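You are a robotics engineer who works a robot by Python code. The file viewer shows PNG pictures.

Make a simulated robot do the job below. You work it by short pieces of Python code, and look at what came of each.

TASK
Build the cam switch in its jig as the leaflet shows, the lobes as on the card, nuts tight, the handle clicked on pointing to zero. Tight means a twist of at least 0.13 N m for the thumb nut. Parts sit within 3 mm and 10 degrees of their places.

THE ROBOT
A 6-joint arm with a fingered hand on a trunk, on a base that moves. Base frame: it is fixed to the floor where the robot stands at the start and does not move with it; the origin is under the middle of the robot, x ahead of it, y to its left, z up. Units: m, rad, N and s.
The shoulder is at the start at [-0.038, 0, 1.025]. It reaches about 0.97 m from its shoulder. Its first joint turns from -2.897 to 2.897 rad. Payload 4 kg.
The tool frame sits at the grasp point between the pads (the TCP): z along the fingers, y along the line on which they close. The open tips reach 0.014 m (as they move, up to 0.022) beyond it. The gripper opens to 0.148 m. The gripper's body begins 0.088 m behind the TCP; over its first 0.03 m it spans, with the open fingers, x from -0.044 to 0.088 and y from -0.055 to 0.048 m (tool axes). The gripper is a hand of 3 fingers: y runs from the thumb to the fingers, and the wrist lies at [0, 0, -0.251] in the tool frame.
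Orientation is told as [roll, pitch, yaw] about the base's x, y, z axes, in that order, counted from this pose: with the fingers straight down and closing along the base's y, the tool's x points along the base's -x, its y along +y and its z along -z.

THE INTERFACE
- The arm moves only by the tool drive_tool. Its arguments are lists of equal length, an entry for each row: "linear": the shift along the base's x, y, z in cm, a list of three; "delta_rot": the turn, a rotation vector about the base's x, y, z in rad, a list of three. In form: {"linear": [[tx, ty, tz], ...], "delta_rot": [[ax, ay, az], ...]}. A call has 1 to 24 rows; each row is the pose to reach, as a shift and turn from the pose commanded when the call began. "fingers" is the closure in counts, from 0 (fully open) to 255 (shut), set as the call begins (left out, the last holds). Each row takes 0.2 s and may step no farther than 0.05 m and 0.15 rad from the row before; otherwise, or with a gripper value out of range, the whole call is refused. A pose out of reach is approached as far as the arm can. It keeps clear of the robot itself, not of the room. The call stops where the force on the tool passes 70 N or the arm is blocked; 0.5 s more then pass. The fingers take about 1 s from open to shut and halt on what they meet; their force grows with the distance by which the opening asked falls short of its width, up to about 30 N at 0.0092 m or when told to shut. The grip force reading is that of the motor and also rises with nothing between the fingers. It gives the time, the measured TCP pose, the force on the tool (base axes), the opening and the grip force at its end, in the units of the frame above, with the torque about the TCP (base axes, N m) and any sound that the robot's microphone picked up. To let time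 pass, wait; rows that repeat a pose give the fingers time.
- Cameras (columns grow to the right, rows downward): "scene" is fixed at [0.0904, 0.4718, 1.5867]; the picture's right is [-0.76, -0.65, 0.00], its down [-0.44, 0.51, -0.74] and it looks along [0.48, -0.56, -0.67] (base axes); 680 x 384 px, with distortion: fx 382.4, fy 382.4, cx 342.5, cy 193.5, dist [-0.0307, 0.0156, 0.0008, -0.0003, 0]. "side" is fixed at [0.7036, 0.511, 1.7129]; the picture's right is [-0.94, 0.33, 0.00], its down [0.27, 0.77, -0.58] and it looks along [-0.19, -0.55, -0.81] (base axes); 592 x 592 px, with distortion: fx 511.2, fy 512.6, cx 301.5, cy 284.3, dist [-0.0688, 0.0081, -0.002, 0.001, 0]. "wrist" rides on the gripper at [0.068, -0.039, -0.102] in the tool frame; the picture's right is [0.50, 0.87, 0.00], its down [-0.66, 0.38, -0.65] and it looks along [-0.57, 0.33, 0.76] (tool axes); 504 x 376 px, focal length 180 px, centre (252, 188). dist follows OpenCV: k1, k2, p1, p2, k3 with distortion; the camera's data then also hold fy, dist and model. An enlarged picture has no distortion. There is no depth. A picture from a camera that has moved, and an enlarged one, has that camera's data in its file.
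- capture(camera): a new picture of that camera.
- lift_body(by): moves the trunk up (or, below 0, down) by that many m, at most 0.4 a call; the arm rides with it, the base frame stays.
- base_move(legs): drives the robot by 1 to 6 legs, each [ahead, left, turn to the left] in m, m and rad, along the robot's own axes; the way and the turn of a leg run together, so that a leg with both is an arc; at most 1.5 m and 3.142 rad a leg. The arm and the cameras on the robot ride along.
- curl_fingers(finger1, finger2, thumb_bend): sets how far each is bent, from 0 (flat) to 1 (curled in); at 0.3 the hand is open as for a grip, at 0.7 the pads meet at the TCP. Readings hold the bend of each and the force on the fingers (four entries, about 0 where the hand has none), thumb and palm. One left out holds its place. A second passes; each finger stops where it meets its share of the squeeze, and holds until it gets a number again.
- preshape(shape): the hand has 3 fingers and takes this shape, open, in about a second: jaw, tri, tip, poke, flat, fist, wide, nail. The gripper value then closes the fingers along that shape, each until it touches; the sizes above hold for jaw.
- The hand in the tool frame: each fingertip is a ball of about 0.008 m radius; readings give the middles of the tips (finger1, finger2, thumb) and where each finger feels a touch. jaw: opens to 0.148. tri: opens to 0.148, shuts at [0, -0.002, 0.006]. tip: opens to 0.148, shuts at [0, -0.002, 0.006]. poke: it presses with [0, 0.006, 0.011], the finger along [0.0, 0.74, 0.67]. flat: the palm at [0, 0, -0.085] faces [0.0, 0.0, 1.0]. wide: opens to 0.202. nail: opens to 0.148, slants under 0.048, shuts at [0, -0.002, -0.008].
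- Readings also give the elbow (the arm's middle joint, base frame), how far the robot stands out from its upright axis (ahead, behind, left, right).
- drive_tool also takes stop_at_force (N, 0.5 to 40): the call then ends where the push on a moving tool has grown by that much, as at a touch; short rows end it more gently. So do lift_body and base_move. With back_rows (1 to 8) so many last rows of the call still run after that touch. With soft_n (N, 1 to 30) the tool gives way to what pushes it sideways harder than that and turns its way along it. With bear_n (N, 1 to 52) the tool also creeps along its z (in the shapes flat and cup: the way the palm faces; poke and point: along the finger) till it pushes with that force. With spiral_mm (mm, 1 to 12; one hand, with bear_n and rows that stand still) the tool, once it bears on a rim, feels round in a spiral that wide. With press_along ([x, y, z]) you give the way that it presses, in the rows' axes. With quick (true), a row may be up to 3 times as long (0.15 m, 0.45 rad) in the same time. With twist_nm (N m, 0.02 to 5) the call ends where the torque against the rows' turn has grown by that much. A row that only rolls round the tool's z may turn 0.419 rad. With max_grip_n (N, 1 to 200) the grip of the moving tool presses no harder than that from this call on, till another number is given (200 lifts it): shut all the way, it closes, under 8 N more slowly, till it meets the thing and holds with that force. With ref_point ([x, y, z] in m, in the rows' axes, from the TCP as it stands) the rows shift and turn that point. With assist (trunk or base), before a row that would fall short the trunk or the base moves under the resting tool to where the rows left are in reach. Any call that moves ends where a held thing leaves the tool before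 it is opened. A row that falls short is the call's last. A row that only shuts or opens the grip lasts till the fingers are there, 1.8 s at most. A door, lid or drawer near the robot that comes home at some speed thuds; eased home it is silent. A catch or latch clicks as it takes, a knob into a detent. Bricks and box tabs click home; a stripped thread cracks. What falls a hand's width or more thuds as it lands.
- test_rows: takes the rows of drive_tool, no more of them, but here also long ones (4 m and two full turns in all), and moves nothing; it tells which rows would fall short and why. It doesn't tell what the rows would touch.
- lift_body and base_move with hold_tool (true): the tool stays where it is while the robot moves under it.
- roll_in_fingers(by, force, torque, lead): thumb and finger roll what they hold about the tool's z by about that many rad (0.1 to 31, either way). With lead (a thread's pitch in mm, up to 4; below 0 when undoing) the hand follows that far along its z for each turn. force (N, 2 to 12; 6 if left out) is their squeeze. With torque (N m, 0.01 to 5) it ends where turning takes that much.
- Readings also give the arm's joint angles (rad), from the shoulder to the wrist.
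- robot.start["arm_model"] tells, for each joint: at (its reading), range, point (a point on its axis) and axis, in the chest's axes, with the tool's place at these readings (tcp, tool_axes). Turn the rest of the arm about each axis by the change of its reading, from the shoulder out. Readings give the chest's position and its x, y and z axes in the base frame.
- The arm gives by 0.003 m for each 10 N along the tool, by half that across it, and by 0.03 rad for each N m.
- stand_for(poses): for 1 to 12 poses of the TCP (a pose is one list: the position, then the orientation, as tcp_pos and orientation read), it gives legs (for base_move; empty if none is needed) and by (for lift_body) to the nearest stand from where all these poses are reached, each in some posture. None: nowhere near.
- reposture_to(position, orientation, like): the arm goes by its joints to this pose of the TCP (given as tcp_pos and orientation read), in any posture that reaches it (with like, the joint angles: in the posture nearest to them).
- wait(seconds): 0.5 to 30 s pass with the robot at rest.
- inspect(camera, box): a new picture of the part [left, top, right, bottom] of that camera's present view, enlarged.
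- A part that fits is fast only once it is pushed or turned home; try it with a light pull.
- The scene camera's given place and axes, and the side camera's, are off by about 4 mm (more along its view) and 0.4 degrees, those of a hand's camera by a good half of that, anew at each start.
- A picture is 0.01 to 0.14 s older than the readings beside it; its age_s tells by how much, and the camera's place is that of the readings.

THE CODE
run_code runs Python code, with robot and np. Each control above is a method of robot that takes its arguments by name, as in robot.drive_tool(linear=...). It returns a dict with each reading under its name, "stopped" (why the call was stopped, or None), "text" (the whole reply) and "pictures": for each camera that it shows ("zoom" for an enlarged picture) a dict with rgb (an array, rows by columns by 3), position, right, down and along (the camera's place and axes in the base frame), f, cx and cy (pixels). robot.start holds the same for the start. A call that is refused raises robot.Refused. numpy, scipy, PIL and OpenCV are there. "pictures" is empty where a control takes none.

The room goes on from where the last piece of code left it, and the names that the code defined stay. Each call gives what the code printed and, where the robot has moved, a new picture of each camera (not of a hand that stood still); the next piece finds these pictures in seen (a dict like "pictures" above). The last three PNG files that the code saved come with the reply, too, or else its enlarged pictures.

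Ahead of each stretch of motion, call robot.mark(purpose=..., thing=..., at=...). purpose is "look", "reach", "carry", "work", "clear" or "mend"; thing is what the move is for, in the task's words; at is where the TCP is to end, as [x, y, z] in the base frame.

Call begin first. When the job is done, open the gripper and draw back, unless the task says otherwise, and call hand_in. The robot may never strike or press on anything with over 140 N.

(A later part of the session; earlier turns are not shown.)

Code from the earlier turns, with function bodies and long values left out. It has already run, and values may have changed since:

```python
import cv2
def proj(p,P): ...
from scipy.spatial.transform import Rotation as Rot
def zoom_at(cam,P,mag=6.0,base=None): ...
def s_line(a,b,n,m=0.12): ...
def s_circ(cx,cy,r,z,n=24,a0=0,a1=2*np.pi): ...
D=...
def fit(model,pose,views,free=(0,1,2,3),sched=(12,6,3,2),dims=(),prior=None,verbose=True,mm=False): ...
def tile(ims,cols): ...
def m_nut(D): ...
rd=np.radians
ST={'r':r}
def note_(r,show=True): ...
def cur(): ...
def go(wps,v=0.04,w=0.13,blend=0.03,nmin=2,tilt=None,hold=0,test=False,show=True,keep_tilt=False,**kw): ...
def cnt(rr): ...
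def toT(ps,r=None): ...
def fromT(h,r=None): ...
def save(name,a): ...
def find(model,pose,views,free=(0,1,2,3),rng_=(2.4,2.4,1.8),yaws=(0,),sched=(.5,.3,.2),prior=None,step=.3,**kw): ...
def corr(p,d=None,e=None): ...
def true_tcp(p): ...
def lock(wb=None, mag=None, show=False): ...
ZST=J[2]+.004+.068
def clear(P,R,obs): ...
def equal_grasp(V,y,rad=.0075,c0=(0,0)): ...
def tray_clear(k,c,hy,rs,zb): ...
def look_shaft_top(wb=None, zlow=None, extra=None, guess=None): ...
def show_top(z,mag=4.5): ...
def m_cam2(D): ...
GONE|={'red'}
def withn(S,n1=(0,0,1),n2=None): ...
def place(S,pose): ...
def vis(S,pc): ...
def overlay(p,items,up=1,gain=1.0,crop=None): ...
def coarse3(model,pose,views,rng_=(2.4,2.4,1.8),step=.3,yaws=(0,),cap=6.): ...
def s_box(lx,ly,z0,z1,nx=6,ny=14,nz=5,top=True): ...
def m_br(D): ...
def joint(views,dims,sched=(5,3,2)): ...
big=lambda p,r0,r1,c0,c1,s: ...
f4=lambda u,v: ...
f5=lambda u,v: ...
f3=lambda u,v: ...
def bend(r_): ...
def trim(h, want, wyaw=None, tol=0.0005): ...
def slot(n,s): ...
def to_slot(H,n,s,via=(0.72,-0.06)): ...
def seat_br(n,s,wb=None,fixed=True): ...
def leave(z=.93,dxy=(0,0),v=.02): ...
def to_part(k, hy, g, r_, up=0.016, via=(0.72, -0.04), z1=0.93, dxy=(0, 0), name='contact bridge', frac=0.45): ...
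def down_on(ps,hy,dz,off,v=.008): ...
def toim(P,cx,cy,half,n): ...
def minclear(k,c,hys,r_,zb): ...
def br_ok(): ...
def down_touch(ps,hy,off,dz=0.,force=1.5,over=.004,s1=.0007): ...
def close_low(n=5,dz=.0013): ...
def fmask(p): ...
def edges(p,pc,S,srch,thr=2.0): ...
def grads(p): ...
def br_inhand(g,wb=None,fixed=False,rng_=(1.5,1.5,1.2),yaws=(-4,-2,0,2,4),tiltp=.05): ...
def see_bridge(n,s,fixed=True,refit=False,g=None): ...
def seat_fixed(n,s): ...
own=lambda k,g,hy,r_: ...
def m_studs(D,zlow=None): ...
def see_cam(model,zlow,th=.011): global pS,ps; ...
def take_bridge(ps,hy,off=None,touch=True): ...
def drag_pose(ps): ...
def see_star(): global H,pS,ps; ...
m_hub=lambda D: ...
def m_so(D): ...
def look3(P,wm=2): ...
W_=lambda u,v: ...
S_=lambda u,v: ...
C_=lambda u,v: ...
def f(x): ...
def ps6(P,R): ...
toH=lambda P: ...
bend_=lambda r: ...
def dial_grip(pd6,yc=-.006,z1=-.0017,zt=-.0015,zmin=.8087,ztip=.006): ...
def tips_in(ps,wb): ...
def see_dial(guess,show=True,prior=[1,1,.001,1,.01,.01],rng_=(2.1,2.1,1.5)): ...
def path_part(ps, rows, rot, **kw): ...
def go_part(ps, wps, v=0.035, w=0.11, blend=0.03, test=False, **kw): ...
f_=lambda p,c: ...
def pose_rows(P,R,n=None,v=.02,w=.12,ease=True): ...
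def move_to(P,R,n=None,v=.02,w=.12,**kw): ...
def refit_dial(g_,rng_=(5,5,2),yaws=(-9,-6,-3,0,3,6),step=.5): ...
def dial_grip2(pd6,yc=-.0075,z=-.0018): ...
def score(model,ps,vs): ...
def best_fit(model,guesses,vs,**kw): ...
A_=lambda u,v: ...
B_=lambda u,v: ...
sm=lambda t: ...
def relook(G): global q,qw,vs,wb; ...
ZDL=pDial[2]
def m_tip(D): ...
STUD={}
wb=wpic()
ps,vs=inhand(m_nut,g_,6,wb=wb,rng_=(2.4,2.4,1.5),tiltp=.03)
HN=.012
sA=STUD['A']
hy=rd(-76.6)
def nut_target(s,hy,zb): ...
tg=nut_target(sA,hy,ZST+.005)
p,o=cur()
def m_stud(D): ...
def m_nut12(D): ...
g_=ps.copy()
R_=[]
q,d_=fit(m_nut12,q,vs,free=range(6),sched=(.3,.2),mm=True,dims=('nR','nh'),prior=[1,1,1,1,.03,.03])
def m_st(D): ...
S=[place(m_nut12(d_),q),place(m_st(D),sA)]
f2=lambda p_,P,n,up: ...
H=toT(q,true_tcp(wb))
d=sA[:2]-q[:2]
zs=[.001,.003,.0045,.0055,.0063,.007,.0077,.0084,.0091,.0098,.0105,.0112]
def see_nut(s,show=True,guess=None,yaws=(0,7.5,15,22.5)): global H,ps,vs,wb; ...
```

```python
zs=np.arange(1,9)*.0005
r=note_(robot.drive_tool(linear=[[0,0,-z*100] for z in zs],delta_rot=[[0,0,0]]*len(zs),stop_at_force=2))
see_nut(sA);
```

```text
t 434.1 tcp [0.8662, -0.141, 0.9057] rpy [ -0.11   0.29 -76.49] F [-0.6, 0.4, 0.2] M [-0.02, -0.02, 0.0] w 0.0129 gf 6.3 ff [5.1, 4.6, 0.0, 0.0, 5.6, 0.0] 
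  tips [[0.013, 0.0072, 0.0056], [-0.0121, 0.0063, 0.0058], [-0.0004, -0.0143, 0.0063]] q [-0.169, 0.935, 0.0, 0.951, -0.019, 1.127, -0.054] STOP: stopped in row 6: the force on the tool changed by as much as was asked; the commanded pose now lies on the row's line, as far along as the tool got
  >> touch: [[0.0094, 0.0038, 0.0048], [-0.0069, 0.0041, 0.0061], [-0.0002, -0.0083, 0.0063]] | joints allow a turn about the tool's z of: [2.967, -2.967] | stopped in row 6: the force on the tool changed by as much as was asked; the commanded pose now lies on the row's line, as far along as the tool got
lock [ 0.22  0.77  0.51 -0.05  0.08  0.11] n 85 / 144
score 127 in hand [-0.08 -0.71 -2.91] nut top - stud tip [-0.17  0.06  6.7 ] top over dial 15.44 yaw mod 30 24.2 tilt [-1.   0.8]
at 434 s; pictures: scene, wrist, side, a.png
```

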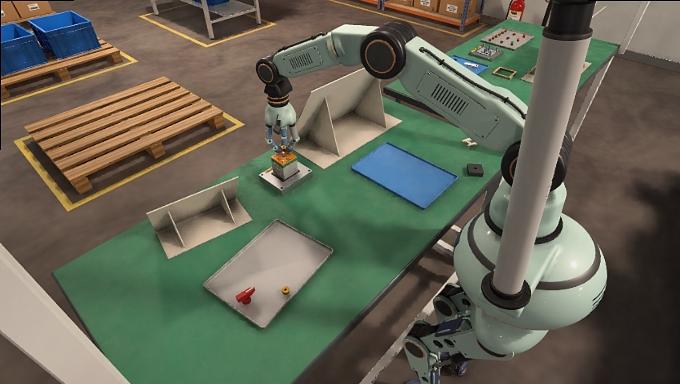

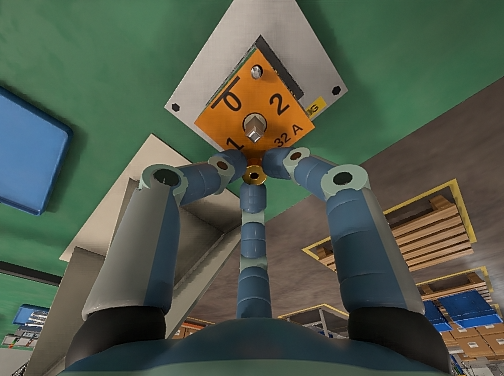

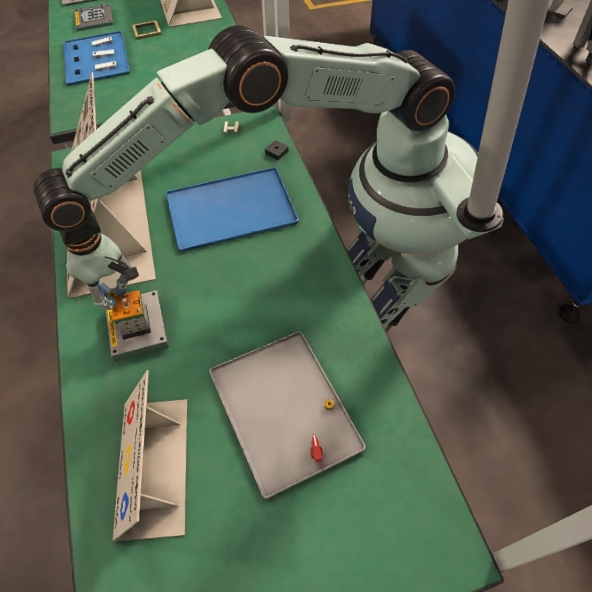

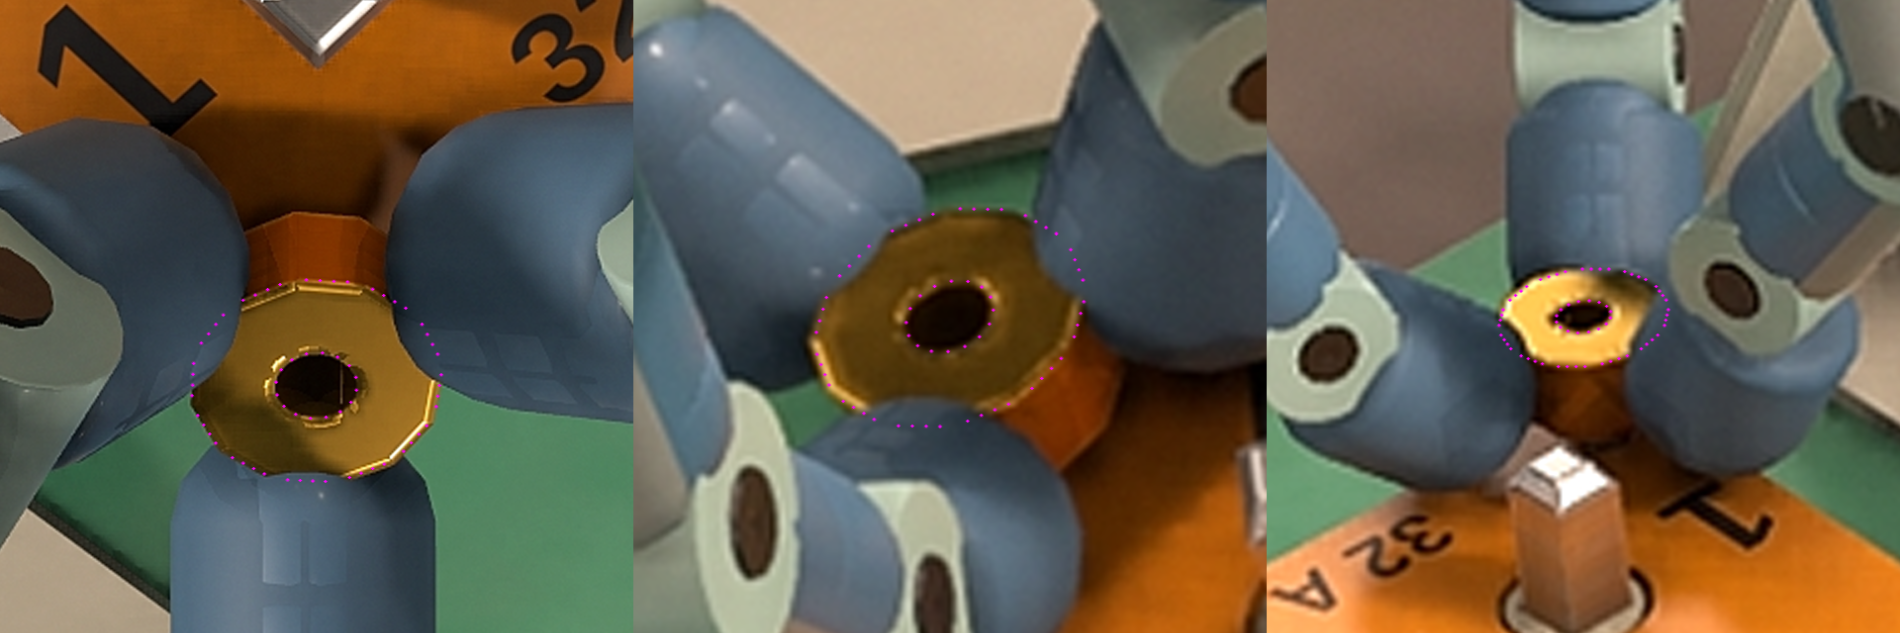

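```python
p,o=cur();robot.mark(purpose='work',thing='thumb nut',at=[float(p[0]),float(p[1]),float(p[2]-.0035)])
r=note_(robot.roll_in_fingers(by=.45,force=5,lead=.8,torque=.1));print(r['text'])
see_nut(sA,guess=ps);
```

```text
t 439.2 tcp [0.866, -0.1414, 0.9058] rpy [  -0.23    0.34 -102.16] F [-0.1, -0.6, -0.1] M [-0.02, -0.01, -0.04] w 0.0224 gf 0.2 ff [0.0, 0.1, 0.0, 0.1, 0.1, 0.1] 
  tips [[0.0174, 0.0085, 0.0059], [-0.0164, 0.009, 0.0063], [0.0013, -0.0183, 0.006]] q [-0.169, 0.934, 0.0, 0.955, -0.017, 1.122, 0.391] STOP: None
  >> mean force: [-0.02, 0.06, -0.04] | fingers rolled: 0.454 | strokes: 1
clock: 439.2
tcp_pos: [0.866, -0.1414, 0.9058]
orientation: [-0.004, 0.006, -1.783]
contact_force: [-0.1, -0.6, -0.1]
mean force: [-0.02, 0.06, -0.04]
moment: [-0.02, -0.01, -0.04]
grip_width: 0.0224
grip_force: 0.2
shape: tip
bend: [0.64, 0.65, 0.64]
finger forces: [0.0, 0.1, 0.0, 0.1, 0.1, 0.1]
fingertips: [[0.0174, 0.0085, 0.0059], [-0.0164, 0.009, 0.0063], [0.0013, -0.0183, 0.006]]
joint angles: [-0.169, 0.934, 0.0, 0.955, -0.017, 1.122, 0.391]
elbow: [0.5445, -0.2027, 1.2725]
trunk travel left (down, up): [-0.274, 0.042]
robot x, y, heading: [0.2258, -0.2566, 0.003]
stands out: [0.69, 0.278, 0.36, 0.26]
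chest position: [0.1729, -0.2582, 1.1289]
chest axes: [[0.9911, 0.0034, -0.1328], [-0.0034, 1.0, 0.0], [0.1328, 0.0005, 0.9911]]
fingers rolled: 0.454
strokes: 1
lock [ 1.85 -0.39 -0.58  0.01 -0.04  0.43] n 89 / 144
score 128 in hand [-0.52 -1.16 -2.89] nut top - stud tip [0.03 0.21 6.7 ] top over dial 15.43 yaw mod 30 0.3 tilt [-0.5  0.7]
at 439 s; pictures: scene, wrist, side, a.png
```

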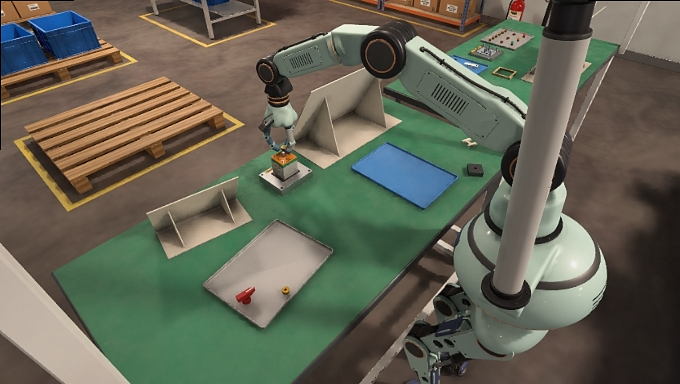

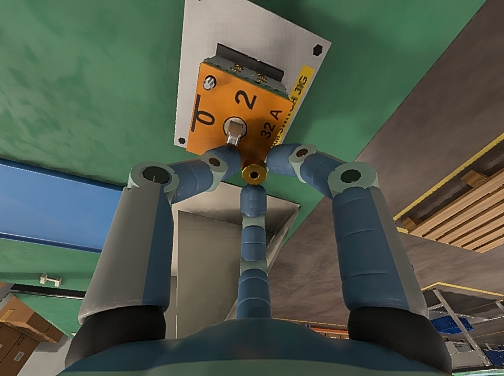

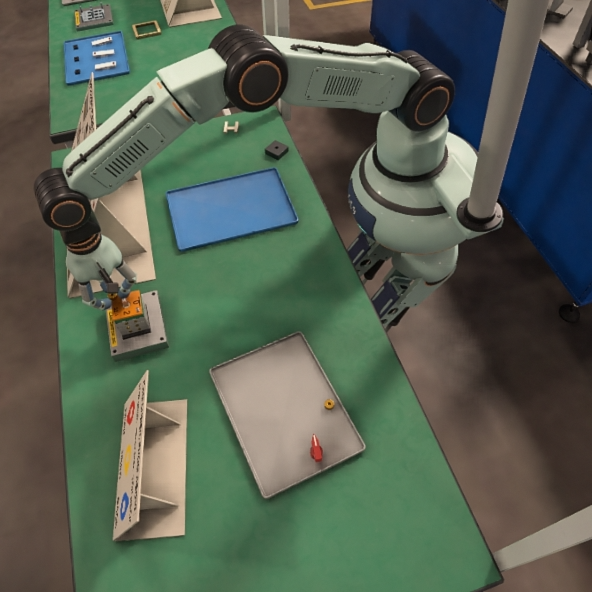

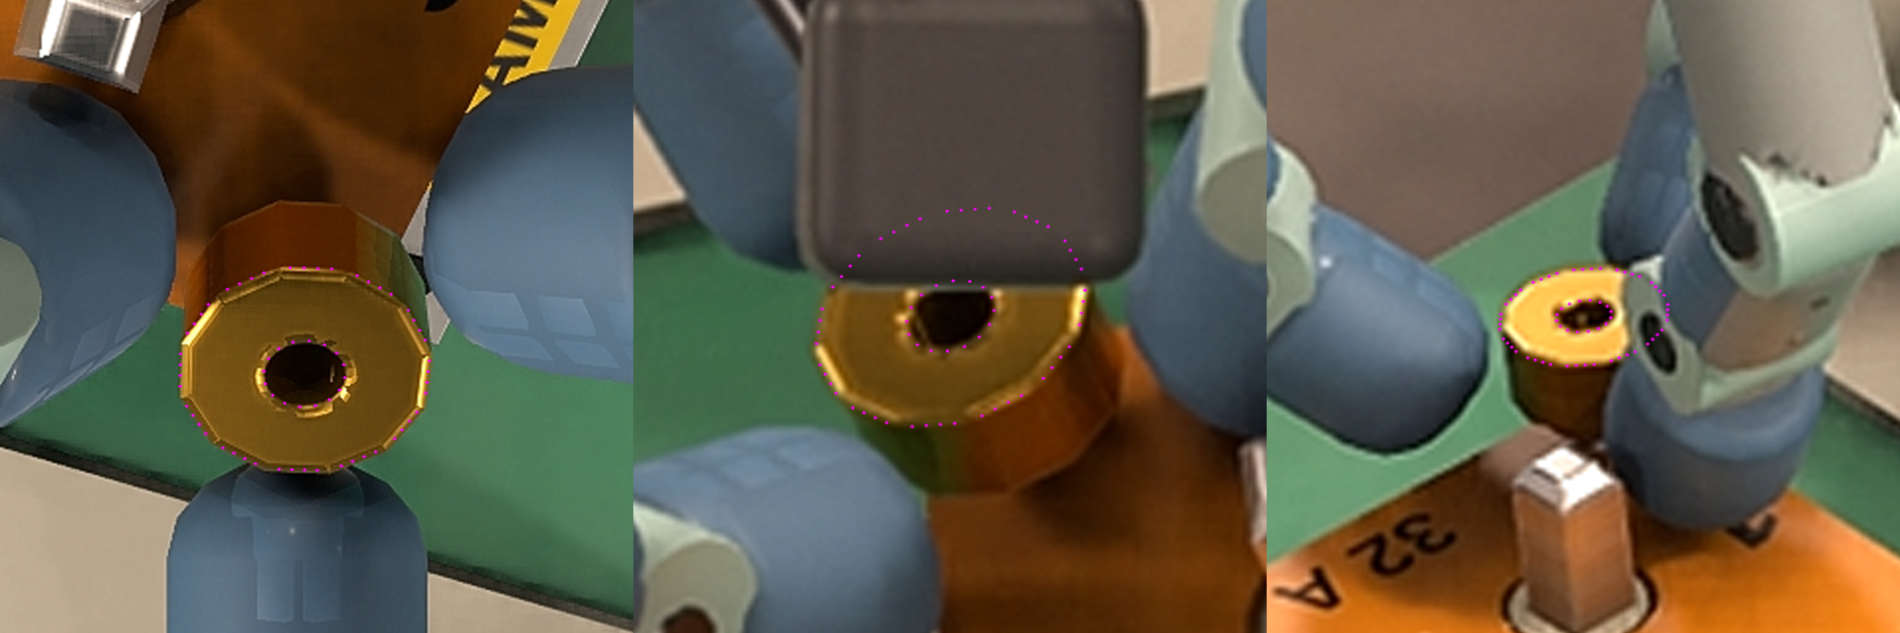

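```python
SW=rd(54);OPEN=cnt(.0195)
def turn_rows(a,dz,n=3,pre=0):
    u=[0]*pre+[(i+1)/n for i in range(n)]
    return dict(linear=[[0,0,dz*100*x] for x in u],delta_rot=[[0,0,a*x] for x in u])
def back(a=None,dz=0):
    a=SW if a is None else a;r=robot.drive_tool(**turn_rows(a,dz),fingers=OPEN);ST['yaw']+=a;return note_(r,False)
def fwd(a=None,dz=0,n=3,N=8,tw=.08):
    a=SW if a is None else a;r=robot.drive_tool(**turn_rows(-a,dz,n,1),fingers=255,max_grip_n=N,twist_nm=tw);ST['yaw']-=a;return note_(r,False)
def brief(r): print('t %.1f z %.4f yaw %.1f'%(r['clock'],r['tcp_pos'][2],np.degrees(r['orientation'][2])),'F',r['contact_force'],'M',r['moment'],'ff',r['finger forces'],r['stopped'] or '')
ST['yaw']=ST['r']['orientation'][2];Y0=rd(-76.6+27)
try:
    r=back(Y0-ST['yaw'],.0005);brief(r)
    for i in range(2):
        r=fwd(dz=-.0003);brief(r)
        if r['stopped']: break
        r=back(dz=.0002);brief(r)
except robot.Refused as e: print('refused',e)
see_nut(sA,guess=ps);
```

```text
t 440.3 z 0.9062 yaw -49.7 F [0.2, 0.5, -0.2] M [-0.01, -0.02, 0.0] ff [0.1, 0.0, 0.0, 0.0, 0.0, 0.0] 
t 442.2 z 0.9060 yaw -104.1 F [-0.8, 0.1, -0.4] M [0.01, 0.0, 0.03] ff [6.5, 6.3, 0.0, 0.1, 7.2, 0.1] 
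t 443.3 z 0.9062 yaw -49.7 F [0.7, 0.9, 0.5] M [0.0, -0.01, 0.01] ff [0.0, 0.1, 0.1, 0.0, 0.0, 0.1] 
t 444.8 z 0.9068 yaw -103.9 F [-1.2, 0.6, 0.2] M [0.06, 0.01, 0.02] ff [7.5, 5.4, 0.0, 0.0, 7.6, 0.1] 
t 445.8 z 0.9072 yaw -49.6 F [0.2, 0.2, -0.4] M [-0.01, 0.02, -0.01] ff [0.0, 0.0, 0.0, 0.0, 0.0, 0.0] 
lock [0.47 0.35 0.12 0.   0.05 0.04] n 104 / 144
score 109 in hand [ 0.56  0.02 -2.98] nut top - stud tip [-0.01  0.01  6.58] top over dial 15.32 yaw mod 30 13.9 tilt [-0.5 -1.9]
at 446 s; pictures: scene, wrist, side, a.png
```

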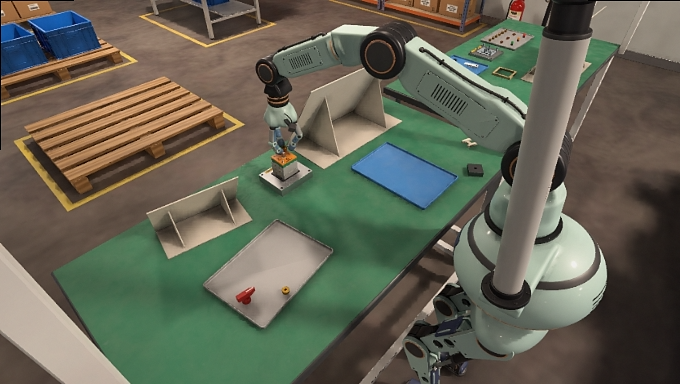

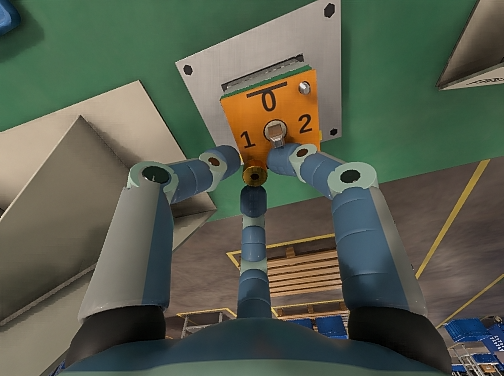

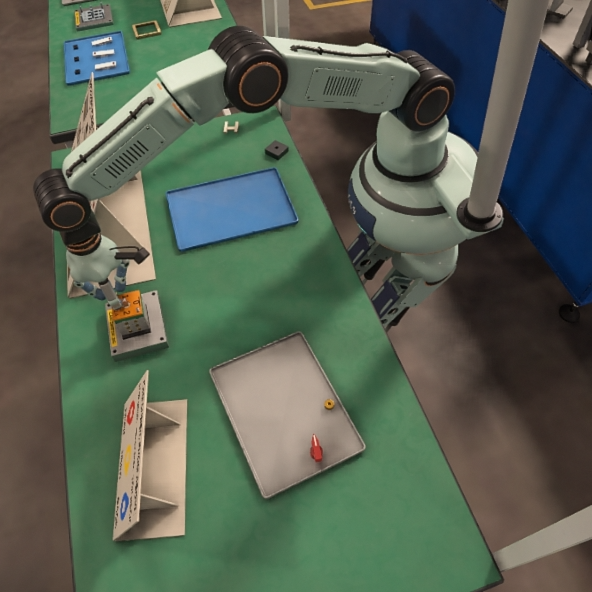

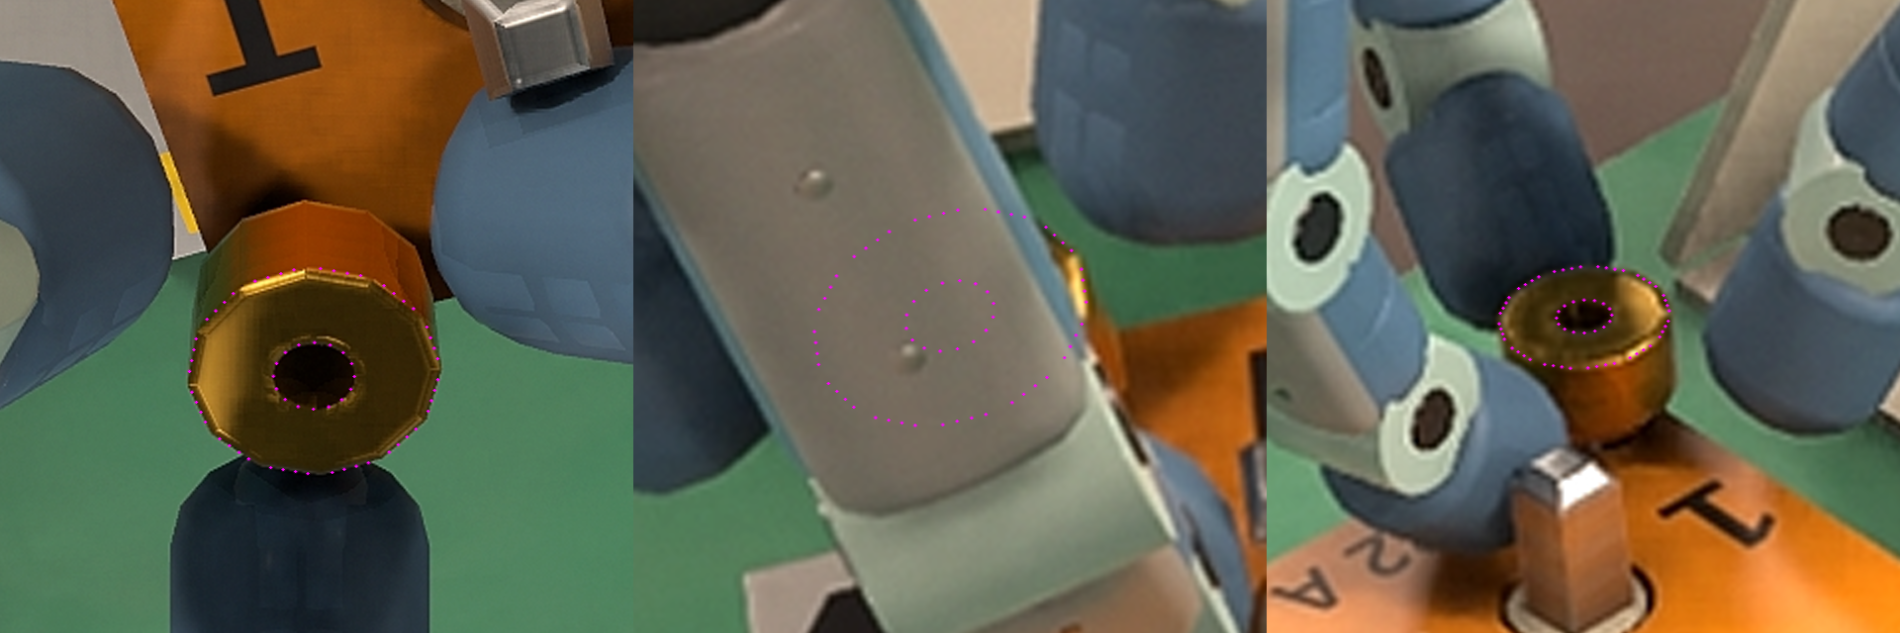

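```python
def strokes(n,dzf=-.0003,dzb=.0002,tw=.08):
    for i in range(n):
        r=fwd(dz=dzf,tw=tw);brief(r)
        if r['stopped']: return r
        r=back(dz=dzb)
        if r['stopped']: brief(r);return r
    return r
r=strokes(7)
see_nut(sA,guess=ps);
```

```text
t 447.7 z 0.9065 yaw -103.9 F [-0.6, -0.6, 0.0] M [0.0, -0.01, 0.08] ff [8.3, 6.7, 0.0, 0.0, 7.4, 0.0] 
t 450.2 z 0.9051 yaw -103.9 F [-0.6, 1.2, 0.4] M [0.01, -0.01, -0.01] ff [7.3, 6.8, 0.0, 0.0, 6.9, 0.1] 
t 452.8 z 0.9048 yaw -103.8 F [-0.7, 1.1, -0.6] M [0.0, 0.0, -0.01] ff [7.0, 6.5, 0.1, 0.0, 6.0, 0.0] 
t 455.6 z 0.9053 yaw -103.9 F [0.8, 1.0, 0.6] M [0.01, -0.02, 0.02] ff [7.2, 6.0, 0.0, 0.1, 5.4, 0.0] 
t 458.7 z 0.9058 yaw -103.7 F [-1.4, 0.2, 0.8] M [0.0, -0.02, 0.06] ff [6.4, 6.5, 0.1, 0.1, 6.1, 0.0] 
t 461.7 z 0.9055 yaw -104.2 F [-1.3, 0.1, 0.8] M [0.0, -0.02, 0.05] ff [6.9, 7.0, 0.0, 0.1, 6.9, 0.0] 
t 465.1 z 0.9047 yaw -103.6 F [-0.3, -0.3, -0.4] M [0.02, 0.0, 0.02] ff [4.5, 5.1, 0.1, 0.1, 4.3, 0.0] 
lock [-0.47  0.39  1.03  0.    0.11 -0.35] n 105 / 144
score 119 in hand [ 0.51 -0.6  -3.08] nut top - stud tip [-0.05 -0.35  5.84] top over dial 14.58 yaw mod 30 29.0 tilt [-0.8 -1.9]
at 467 s; pictures: scene, wrist, side, a.png
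```

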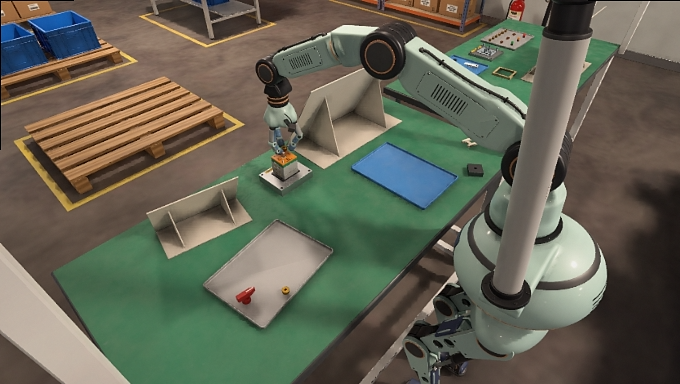

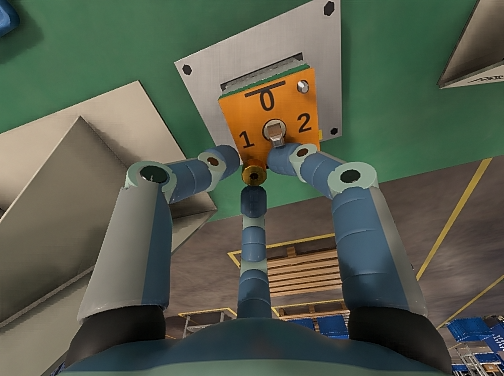

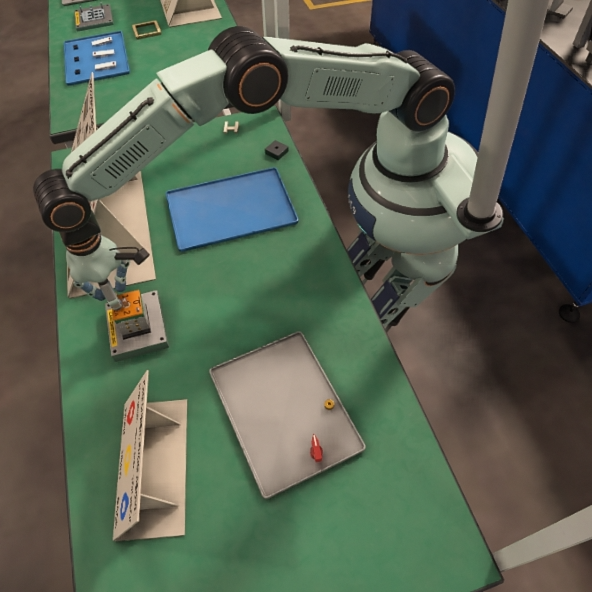

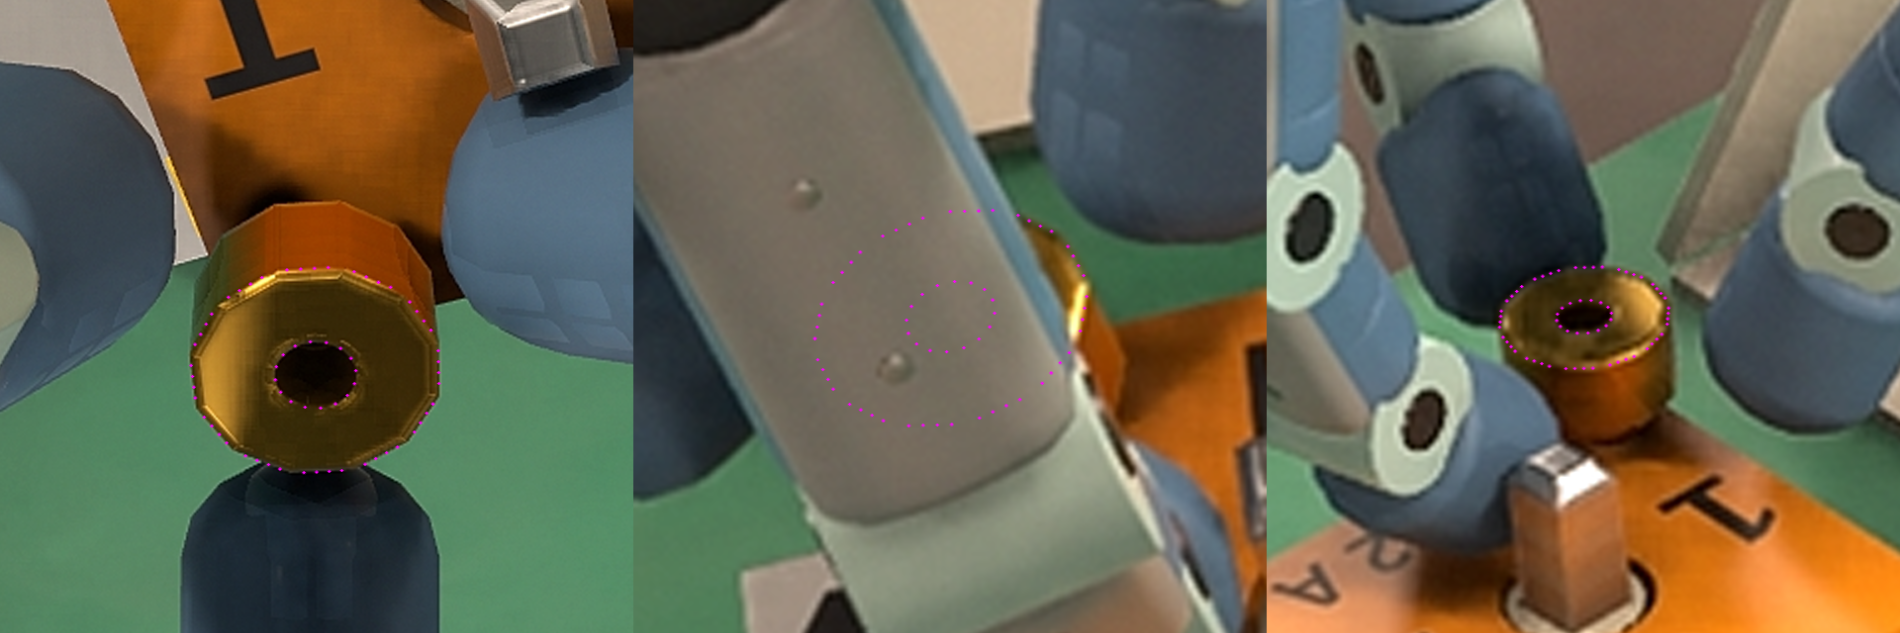

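```python
r=strokes(16,dzf=-.0002,dzb=.00012)
see_nut(sA,guess=ps-np.r_[0,0,.0018,0,0,0]);
```

```text
t 468.6 z 0.9044 yaw -103.9 F [0.9, 1.0, -0.4] M [-0.01, 0.01, -0.02] ff [7.0, 6.2, 0.1, 0.0, 6.6, 0.0] 
t 471.6 z 0.9047 yaw -103.8 F [0.8, 0.7, -0.6] M [0.02, -0.03, -0.02] ff [6.8, 6.2, 0.0, 0.0, 6.9, 0.1] 
t 474.6 z 0.9053 yaw -104.0 F [0.3, -0.2, -0.2] M [-0.01, 0.03, -0.01] ff [6.7, 5.4, 0.0, 0.0, 6.5, 0.0] 
t 477.5 z 0.9051 yaw -104.1 F [0.3, -0.9, 0.0] M [0.03, -0.02, 0.0] ff [6.9, 6.0, 0.0, 0.0, 7.0, 0.0] 
t 480.2 z 0.9057 yaw -104.0 F [-0.5, 0.0, 0.1] M [0.03, -0.03, 0.07] ff [6.0, 4.6, 0.1, 0.0, 5.4, 0.0] 
t 483.0 z 0.9057 yaw -103.7 F [1.2, 1.7, -0.3] M [0.04, -0.02, 0.0] ff [7.3, 6.8, 0.0, 0.1, 5.9, 0.0] 
t 485.7 z 0.9053 yaw -103.8 F [0.5, 0.8, 0.7] M [0.03, -0.01, 0.04] ff [6.3, 5.9, 0.0, 0.0, 6.4, 0.0] 
t 488.3 z 0.9040 yaw -103.7 F [-1.1, -0.8, -0.1] M [-0.01, -0.01, 0.03] ff [7.4, 5.6, 0.1, 0.1, 6.9, 0.0] 
t 490.8 z 0.9042 yaw -103.9 F [-1.0, -0.8, 0.0] M [0.01, -0.01, 0.05] ff [7.4, 5.9, 0.0, 0.1, 6.7, 0.0] 
t 493.4 z 0.9041 yaw -104.0 F [0.0, -0.5, 0.4] M [-0.01, 0.01, 0.02] ff [7.0, 6.0, 0.0, 0.0, 6.3, 0.0] 
t 495.9 z 0.9047 yaw -103.7 F [-0.8, 0.5, 0.7] M [0.01, -0.03, 0.0] ff [6.3, 6.2, 0.1, 0.0, 5.7, 0.0] 
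t 498.5 z 0.9029 yaw -103.9 F [0.1, 0.5, -0.5] M [0.0, -0.03, 0.04] ff [6.8, 6.2, 0.1, 0.0, 7.2, 0.0] 
t 501.1 z 0.9026 yaw -104.0 F [-0.7, 0.2, 0.9] M [0.02, 0.02, 0.08] ff [7.4, 6.2, 0.0, 0.0, 6.7, 0.0] 
t 503.8 z 0.9038 yaw -104.1 F [0.2, 1.0, -0.3] M [0.01, 0.01, 0.03] ff [7.8, 7.3, 0.0, 0.1, 6.7, 0.0] 
t 506.3 z 0.9035 yaw -103.8 F [0.6, 0.5, 0.0] M [0.01, -0.01, 0.02] ff [6.6, 6.4, 0.1, 0.1, 5.5, 0.0] 
t 509.2 z 0.9037 yaw -103.9 F [0.9, 0.0, 0.1] M [0.0, -0.02, 0.02] ff [6.4, 6.1, 0.0, 0.1, 6.5, 0.1] 
lock [ 1.05  0.24  0.88 -0.05  0.05  0.72] n 107 / 144
score 120 in hand [ 0.12 -1.1  -2.35] nut top - stud tip [-0.34 -0.29  4.53] top over dial 13.27 yaw mod 30 26.8 tilt [-0.5 -1.8]
at 510 s; pictures: scene, wrist, side, a.png
```

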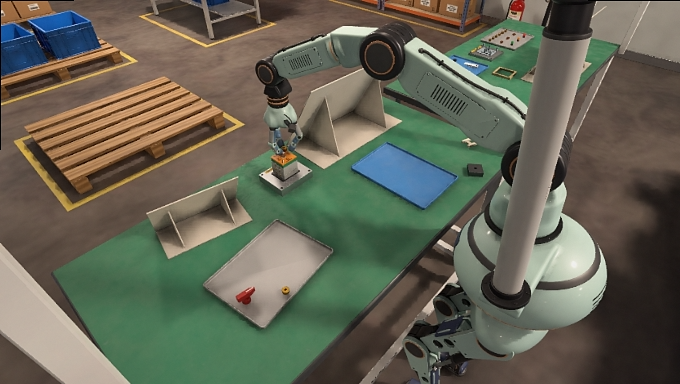

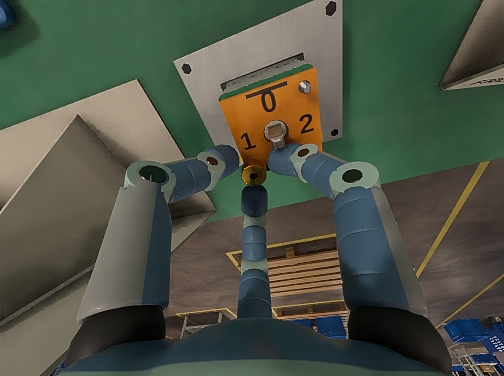

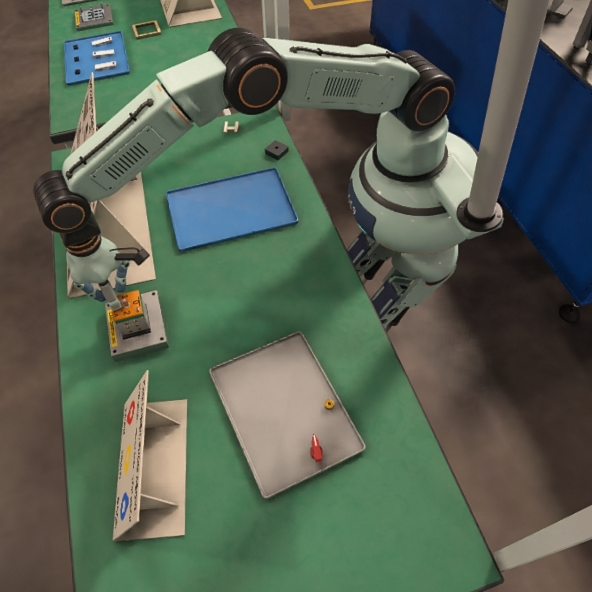

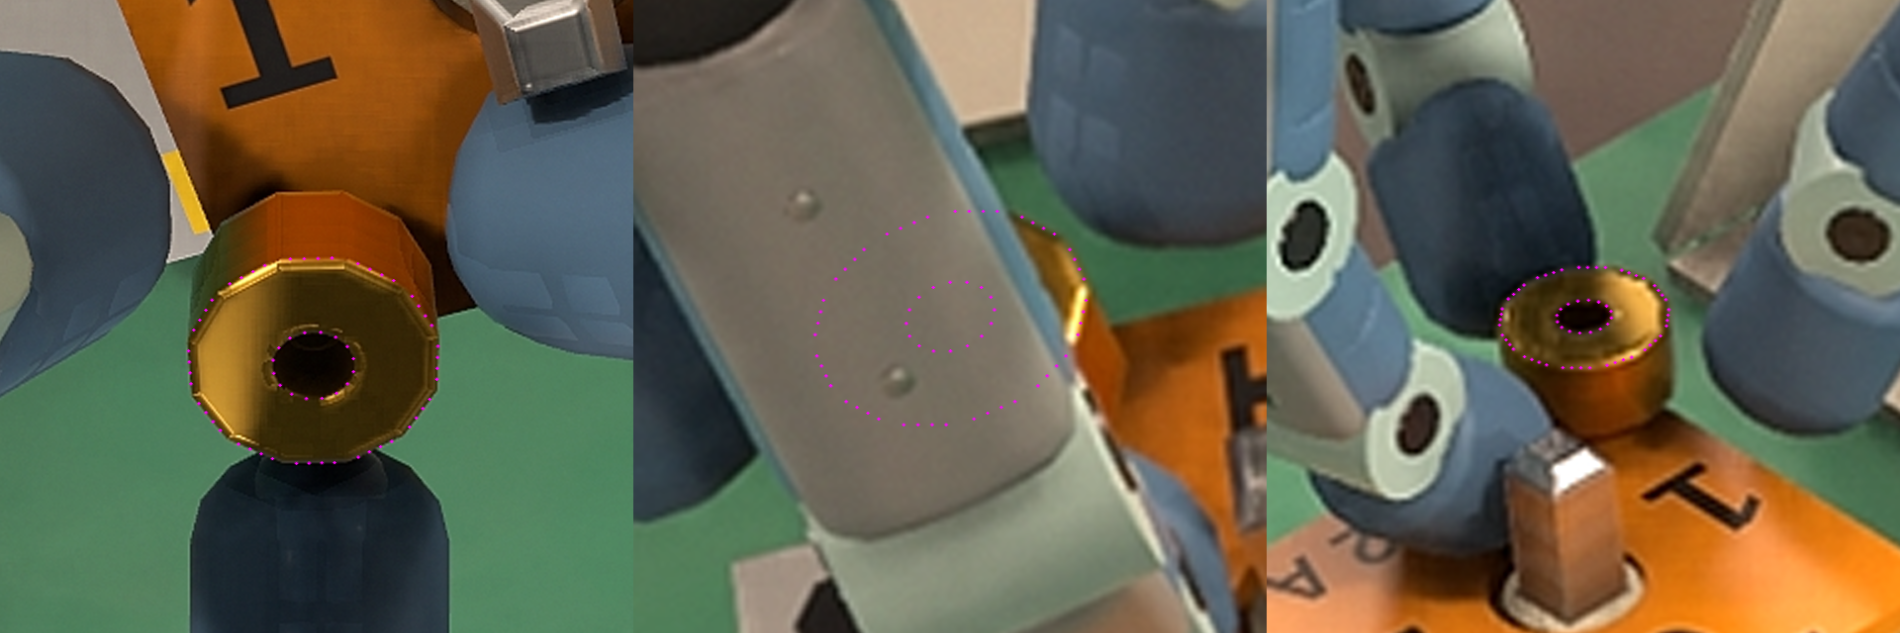

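```python
r=strokes(10,dzf=0,dzb=0)
see_nut(sA,guess=ps-np.r_[0,0,.0008,0,0,0]);
```

```text
t 511.9 z 0.9028 yaw -103.7 F [0.2, 0.6, -0.1] M [0.01, -0.04, 0.06] ff [7.4, 6.3, 0.0, 0.0, 6.7, 0.0] 
t 514.5 z 0.9041 yaw -103.7 F [0.0, -0.4, 0.1] M [0.04, 0.01, 0.01] ff [6.3, 6.7, 0.0, 0.1, 6.3, 0.1] 
t 517.0 z 0.9040 yaw -103.6 F [1.3, 0.8, -0.9] M [0.0, -0.04, 0.05] ff [7.2, 7.0, 0.0, 0.0, 5.8, 0.0] 
t 520.0 z 0.9041 yaw -103.8 F [-0.2, -0.4, 0.1] M [0.01, -0.03, 0.03] ff [6.0, 6.1, 0.1, 0.0, 6.5, 0.0] 
t 522.7 z 0.9045 yaw -103.8 F [-0.1, -0.2, 0.7] M [0.03, -0.02, 0.04] ff [4.4, 5.1, 0.0, 0.0, 5.1, 0.0] 
t 525.7 z 0.9035 yaw -104.0 F [0.9, 0.3, -0.2] M [0.03, 0.0, 0.01] ff [7.5, 5.9, 0.0, 0.0, 6.2, 0.0] 
t 528.6 z 0.9043 yaw -103.9 F [-1.2, 1.3, 0.1] M [0.02, -0.01, 0.01] ff [7.2, 5.7, 0.1, 0.0, 6.9, 0.0] 
t 531.1 z 0.9047 yaw -103.9 F [0.1, 0.6, -0.3] M [0.0, -0.01, 0.0] ff [6.9, 6.9, 0.0, 0.0, 5.7, 0.0] 
t 534.0 z 0.9045 yaw -103.9 F [-1.8, 1.5, 0.3] M [0.07, 0.02, 0.0] ff [7.4, 7.0, 0.1, 0.1, 7.6, 0.1] 
t 536.6 z 0.9035 yaw -103.7 F [-0.3, 0.8, -0.1] M [0.0, 0.01, 0.03] ff [6.4, 7.4, 0.1, 0.0, 6.5, 0.0] 
lock [-0.26 -0.75  0.05 -0.07  0.15  0.5 ] n 109 / 144
score 107 in hand [ 1.11 -0.16 -4.06] nut top - stud tip [ 0.52 -0.45  3.44] top over dial 12.17 yaw mod 30 7.9 tilt [-0.6 -1.9]
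at 538 s; pictures: scene, wrist, side, a.png
```

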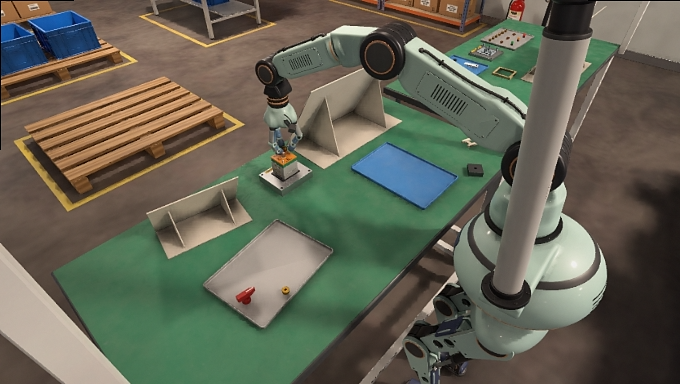

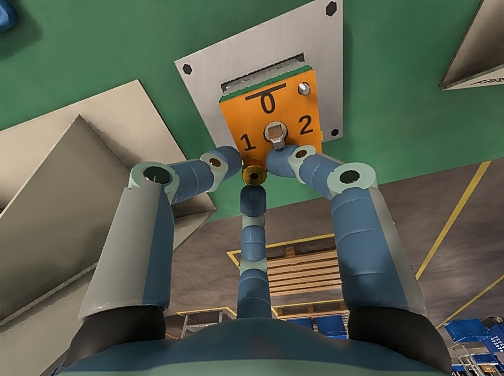

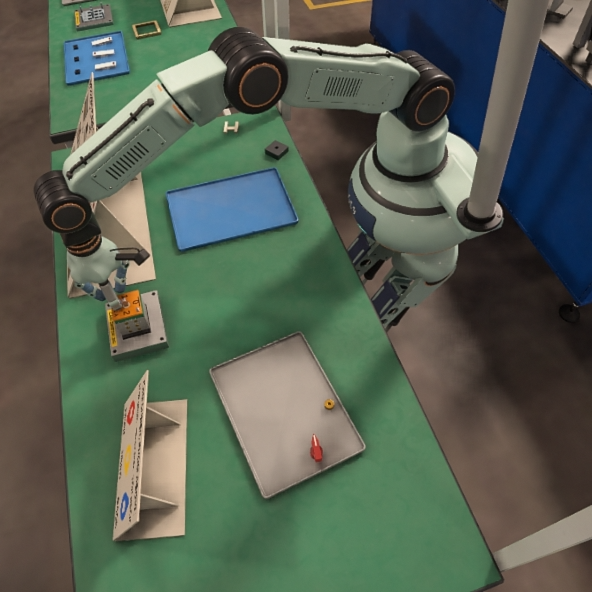

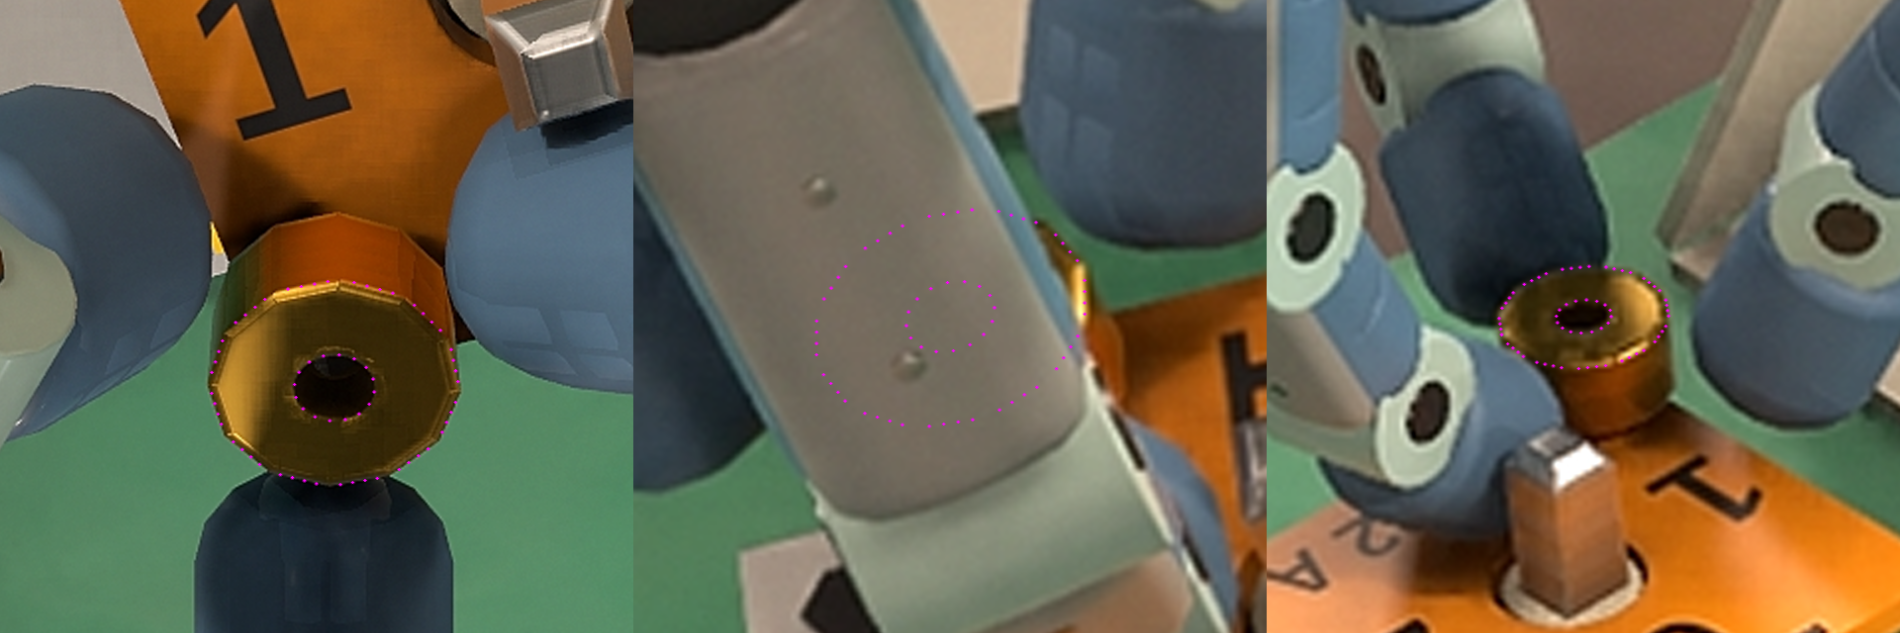

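```python
r=strokes(5,dzf=-.0001,dzb=0)
print(r['text'] if r['stopped'] else '')
see_nut(sA,guess=ps);
```

```text
t 539.6 z 0.9029 yaw -103.9 F [0.0, 0.9, 0.7] M [-0.03, 0.03, 0.03] ff [6.3, 6.4, 0.0, 0.0, 5.8, 0.0] 
t 542.8 z 0.9035 yaw -103.7 F [-0.9, -0.1, -0.4] M [0.0, 0.01, 0.03] ff [6.1, 5.3, 0.1, 0.0, 5.9, 0.0] 
t 545.4 z 0.9045 yaw -103.9 F [0.0, -1.3, 0.6] M [-0.01, -0.01, 0.01] ff [7.9, 6.1, 0.0, 0.0, 7.5, 0.0] 
t 548.5 z 0.9041 yaw -103.8 F [-0.2, 0.3, 0.1] M [0.03, 0.0, 0.07] ff [7.8, 5.8, 0.0, 0.1, 6.9, 0.0] 
t 551.1 z 0.9037 yaw -103.6 F [-1.1, 0.0, 0.2] M [-0.04, -0.01, 0.05] ff [4.3, 4.6, 0.1, 0.0, 3.9, 0.0] 

lock [ 0.74 -0.36 -0.47 -0.1   0.14  1.28] n 102 / 144
score 105 in hand [ 0.   -0.75 -4.21] nut top - stud tip [-0.22 -0.45  3.21] top over dial 11.94 yaw mod 30 4.4 tilt [-0.7 -1.6]
at 552 s; pictures: scene, wrist, side, a.png
```

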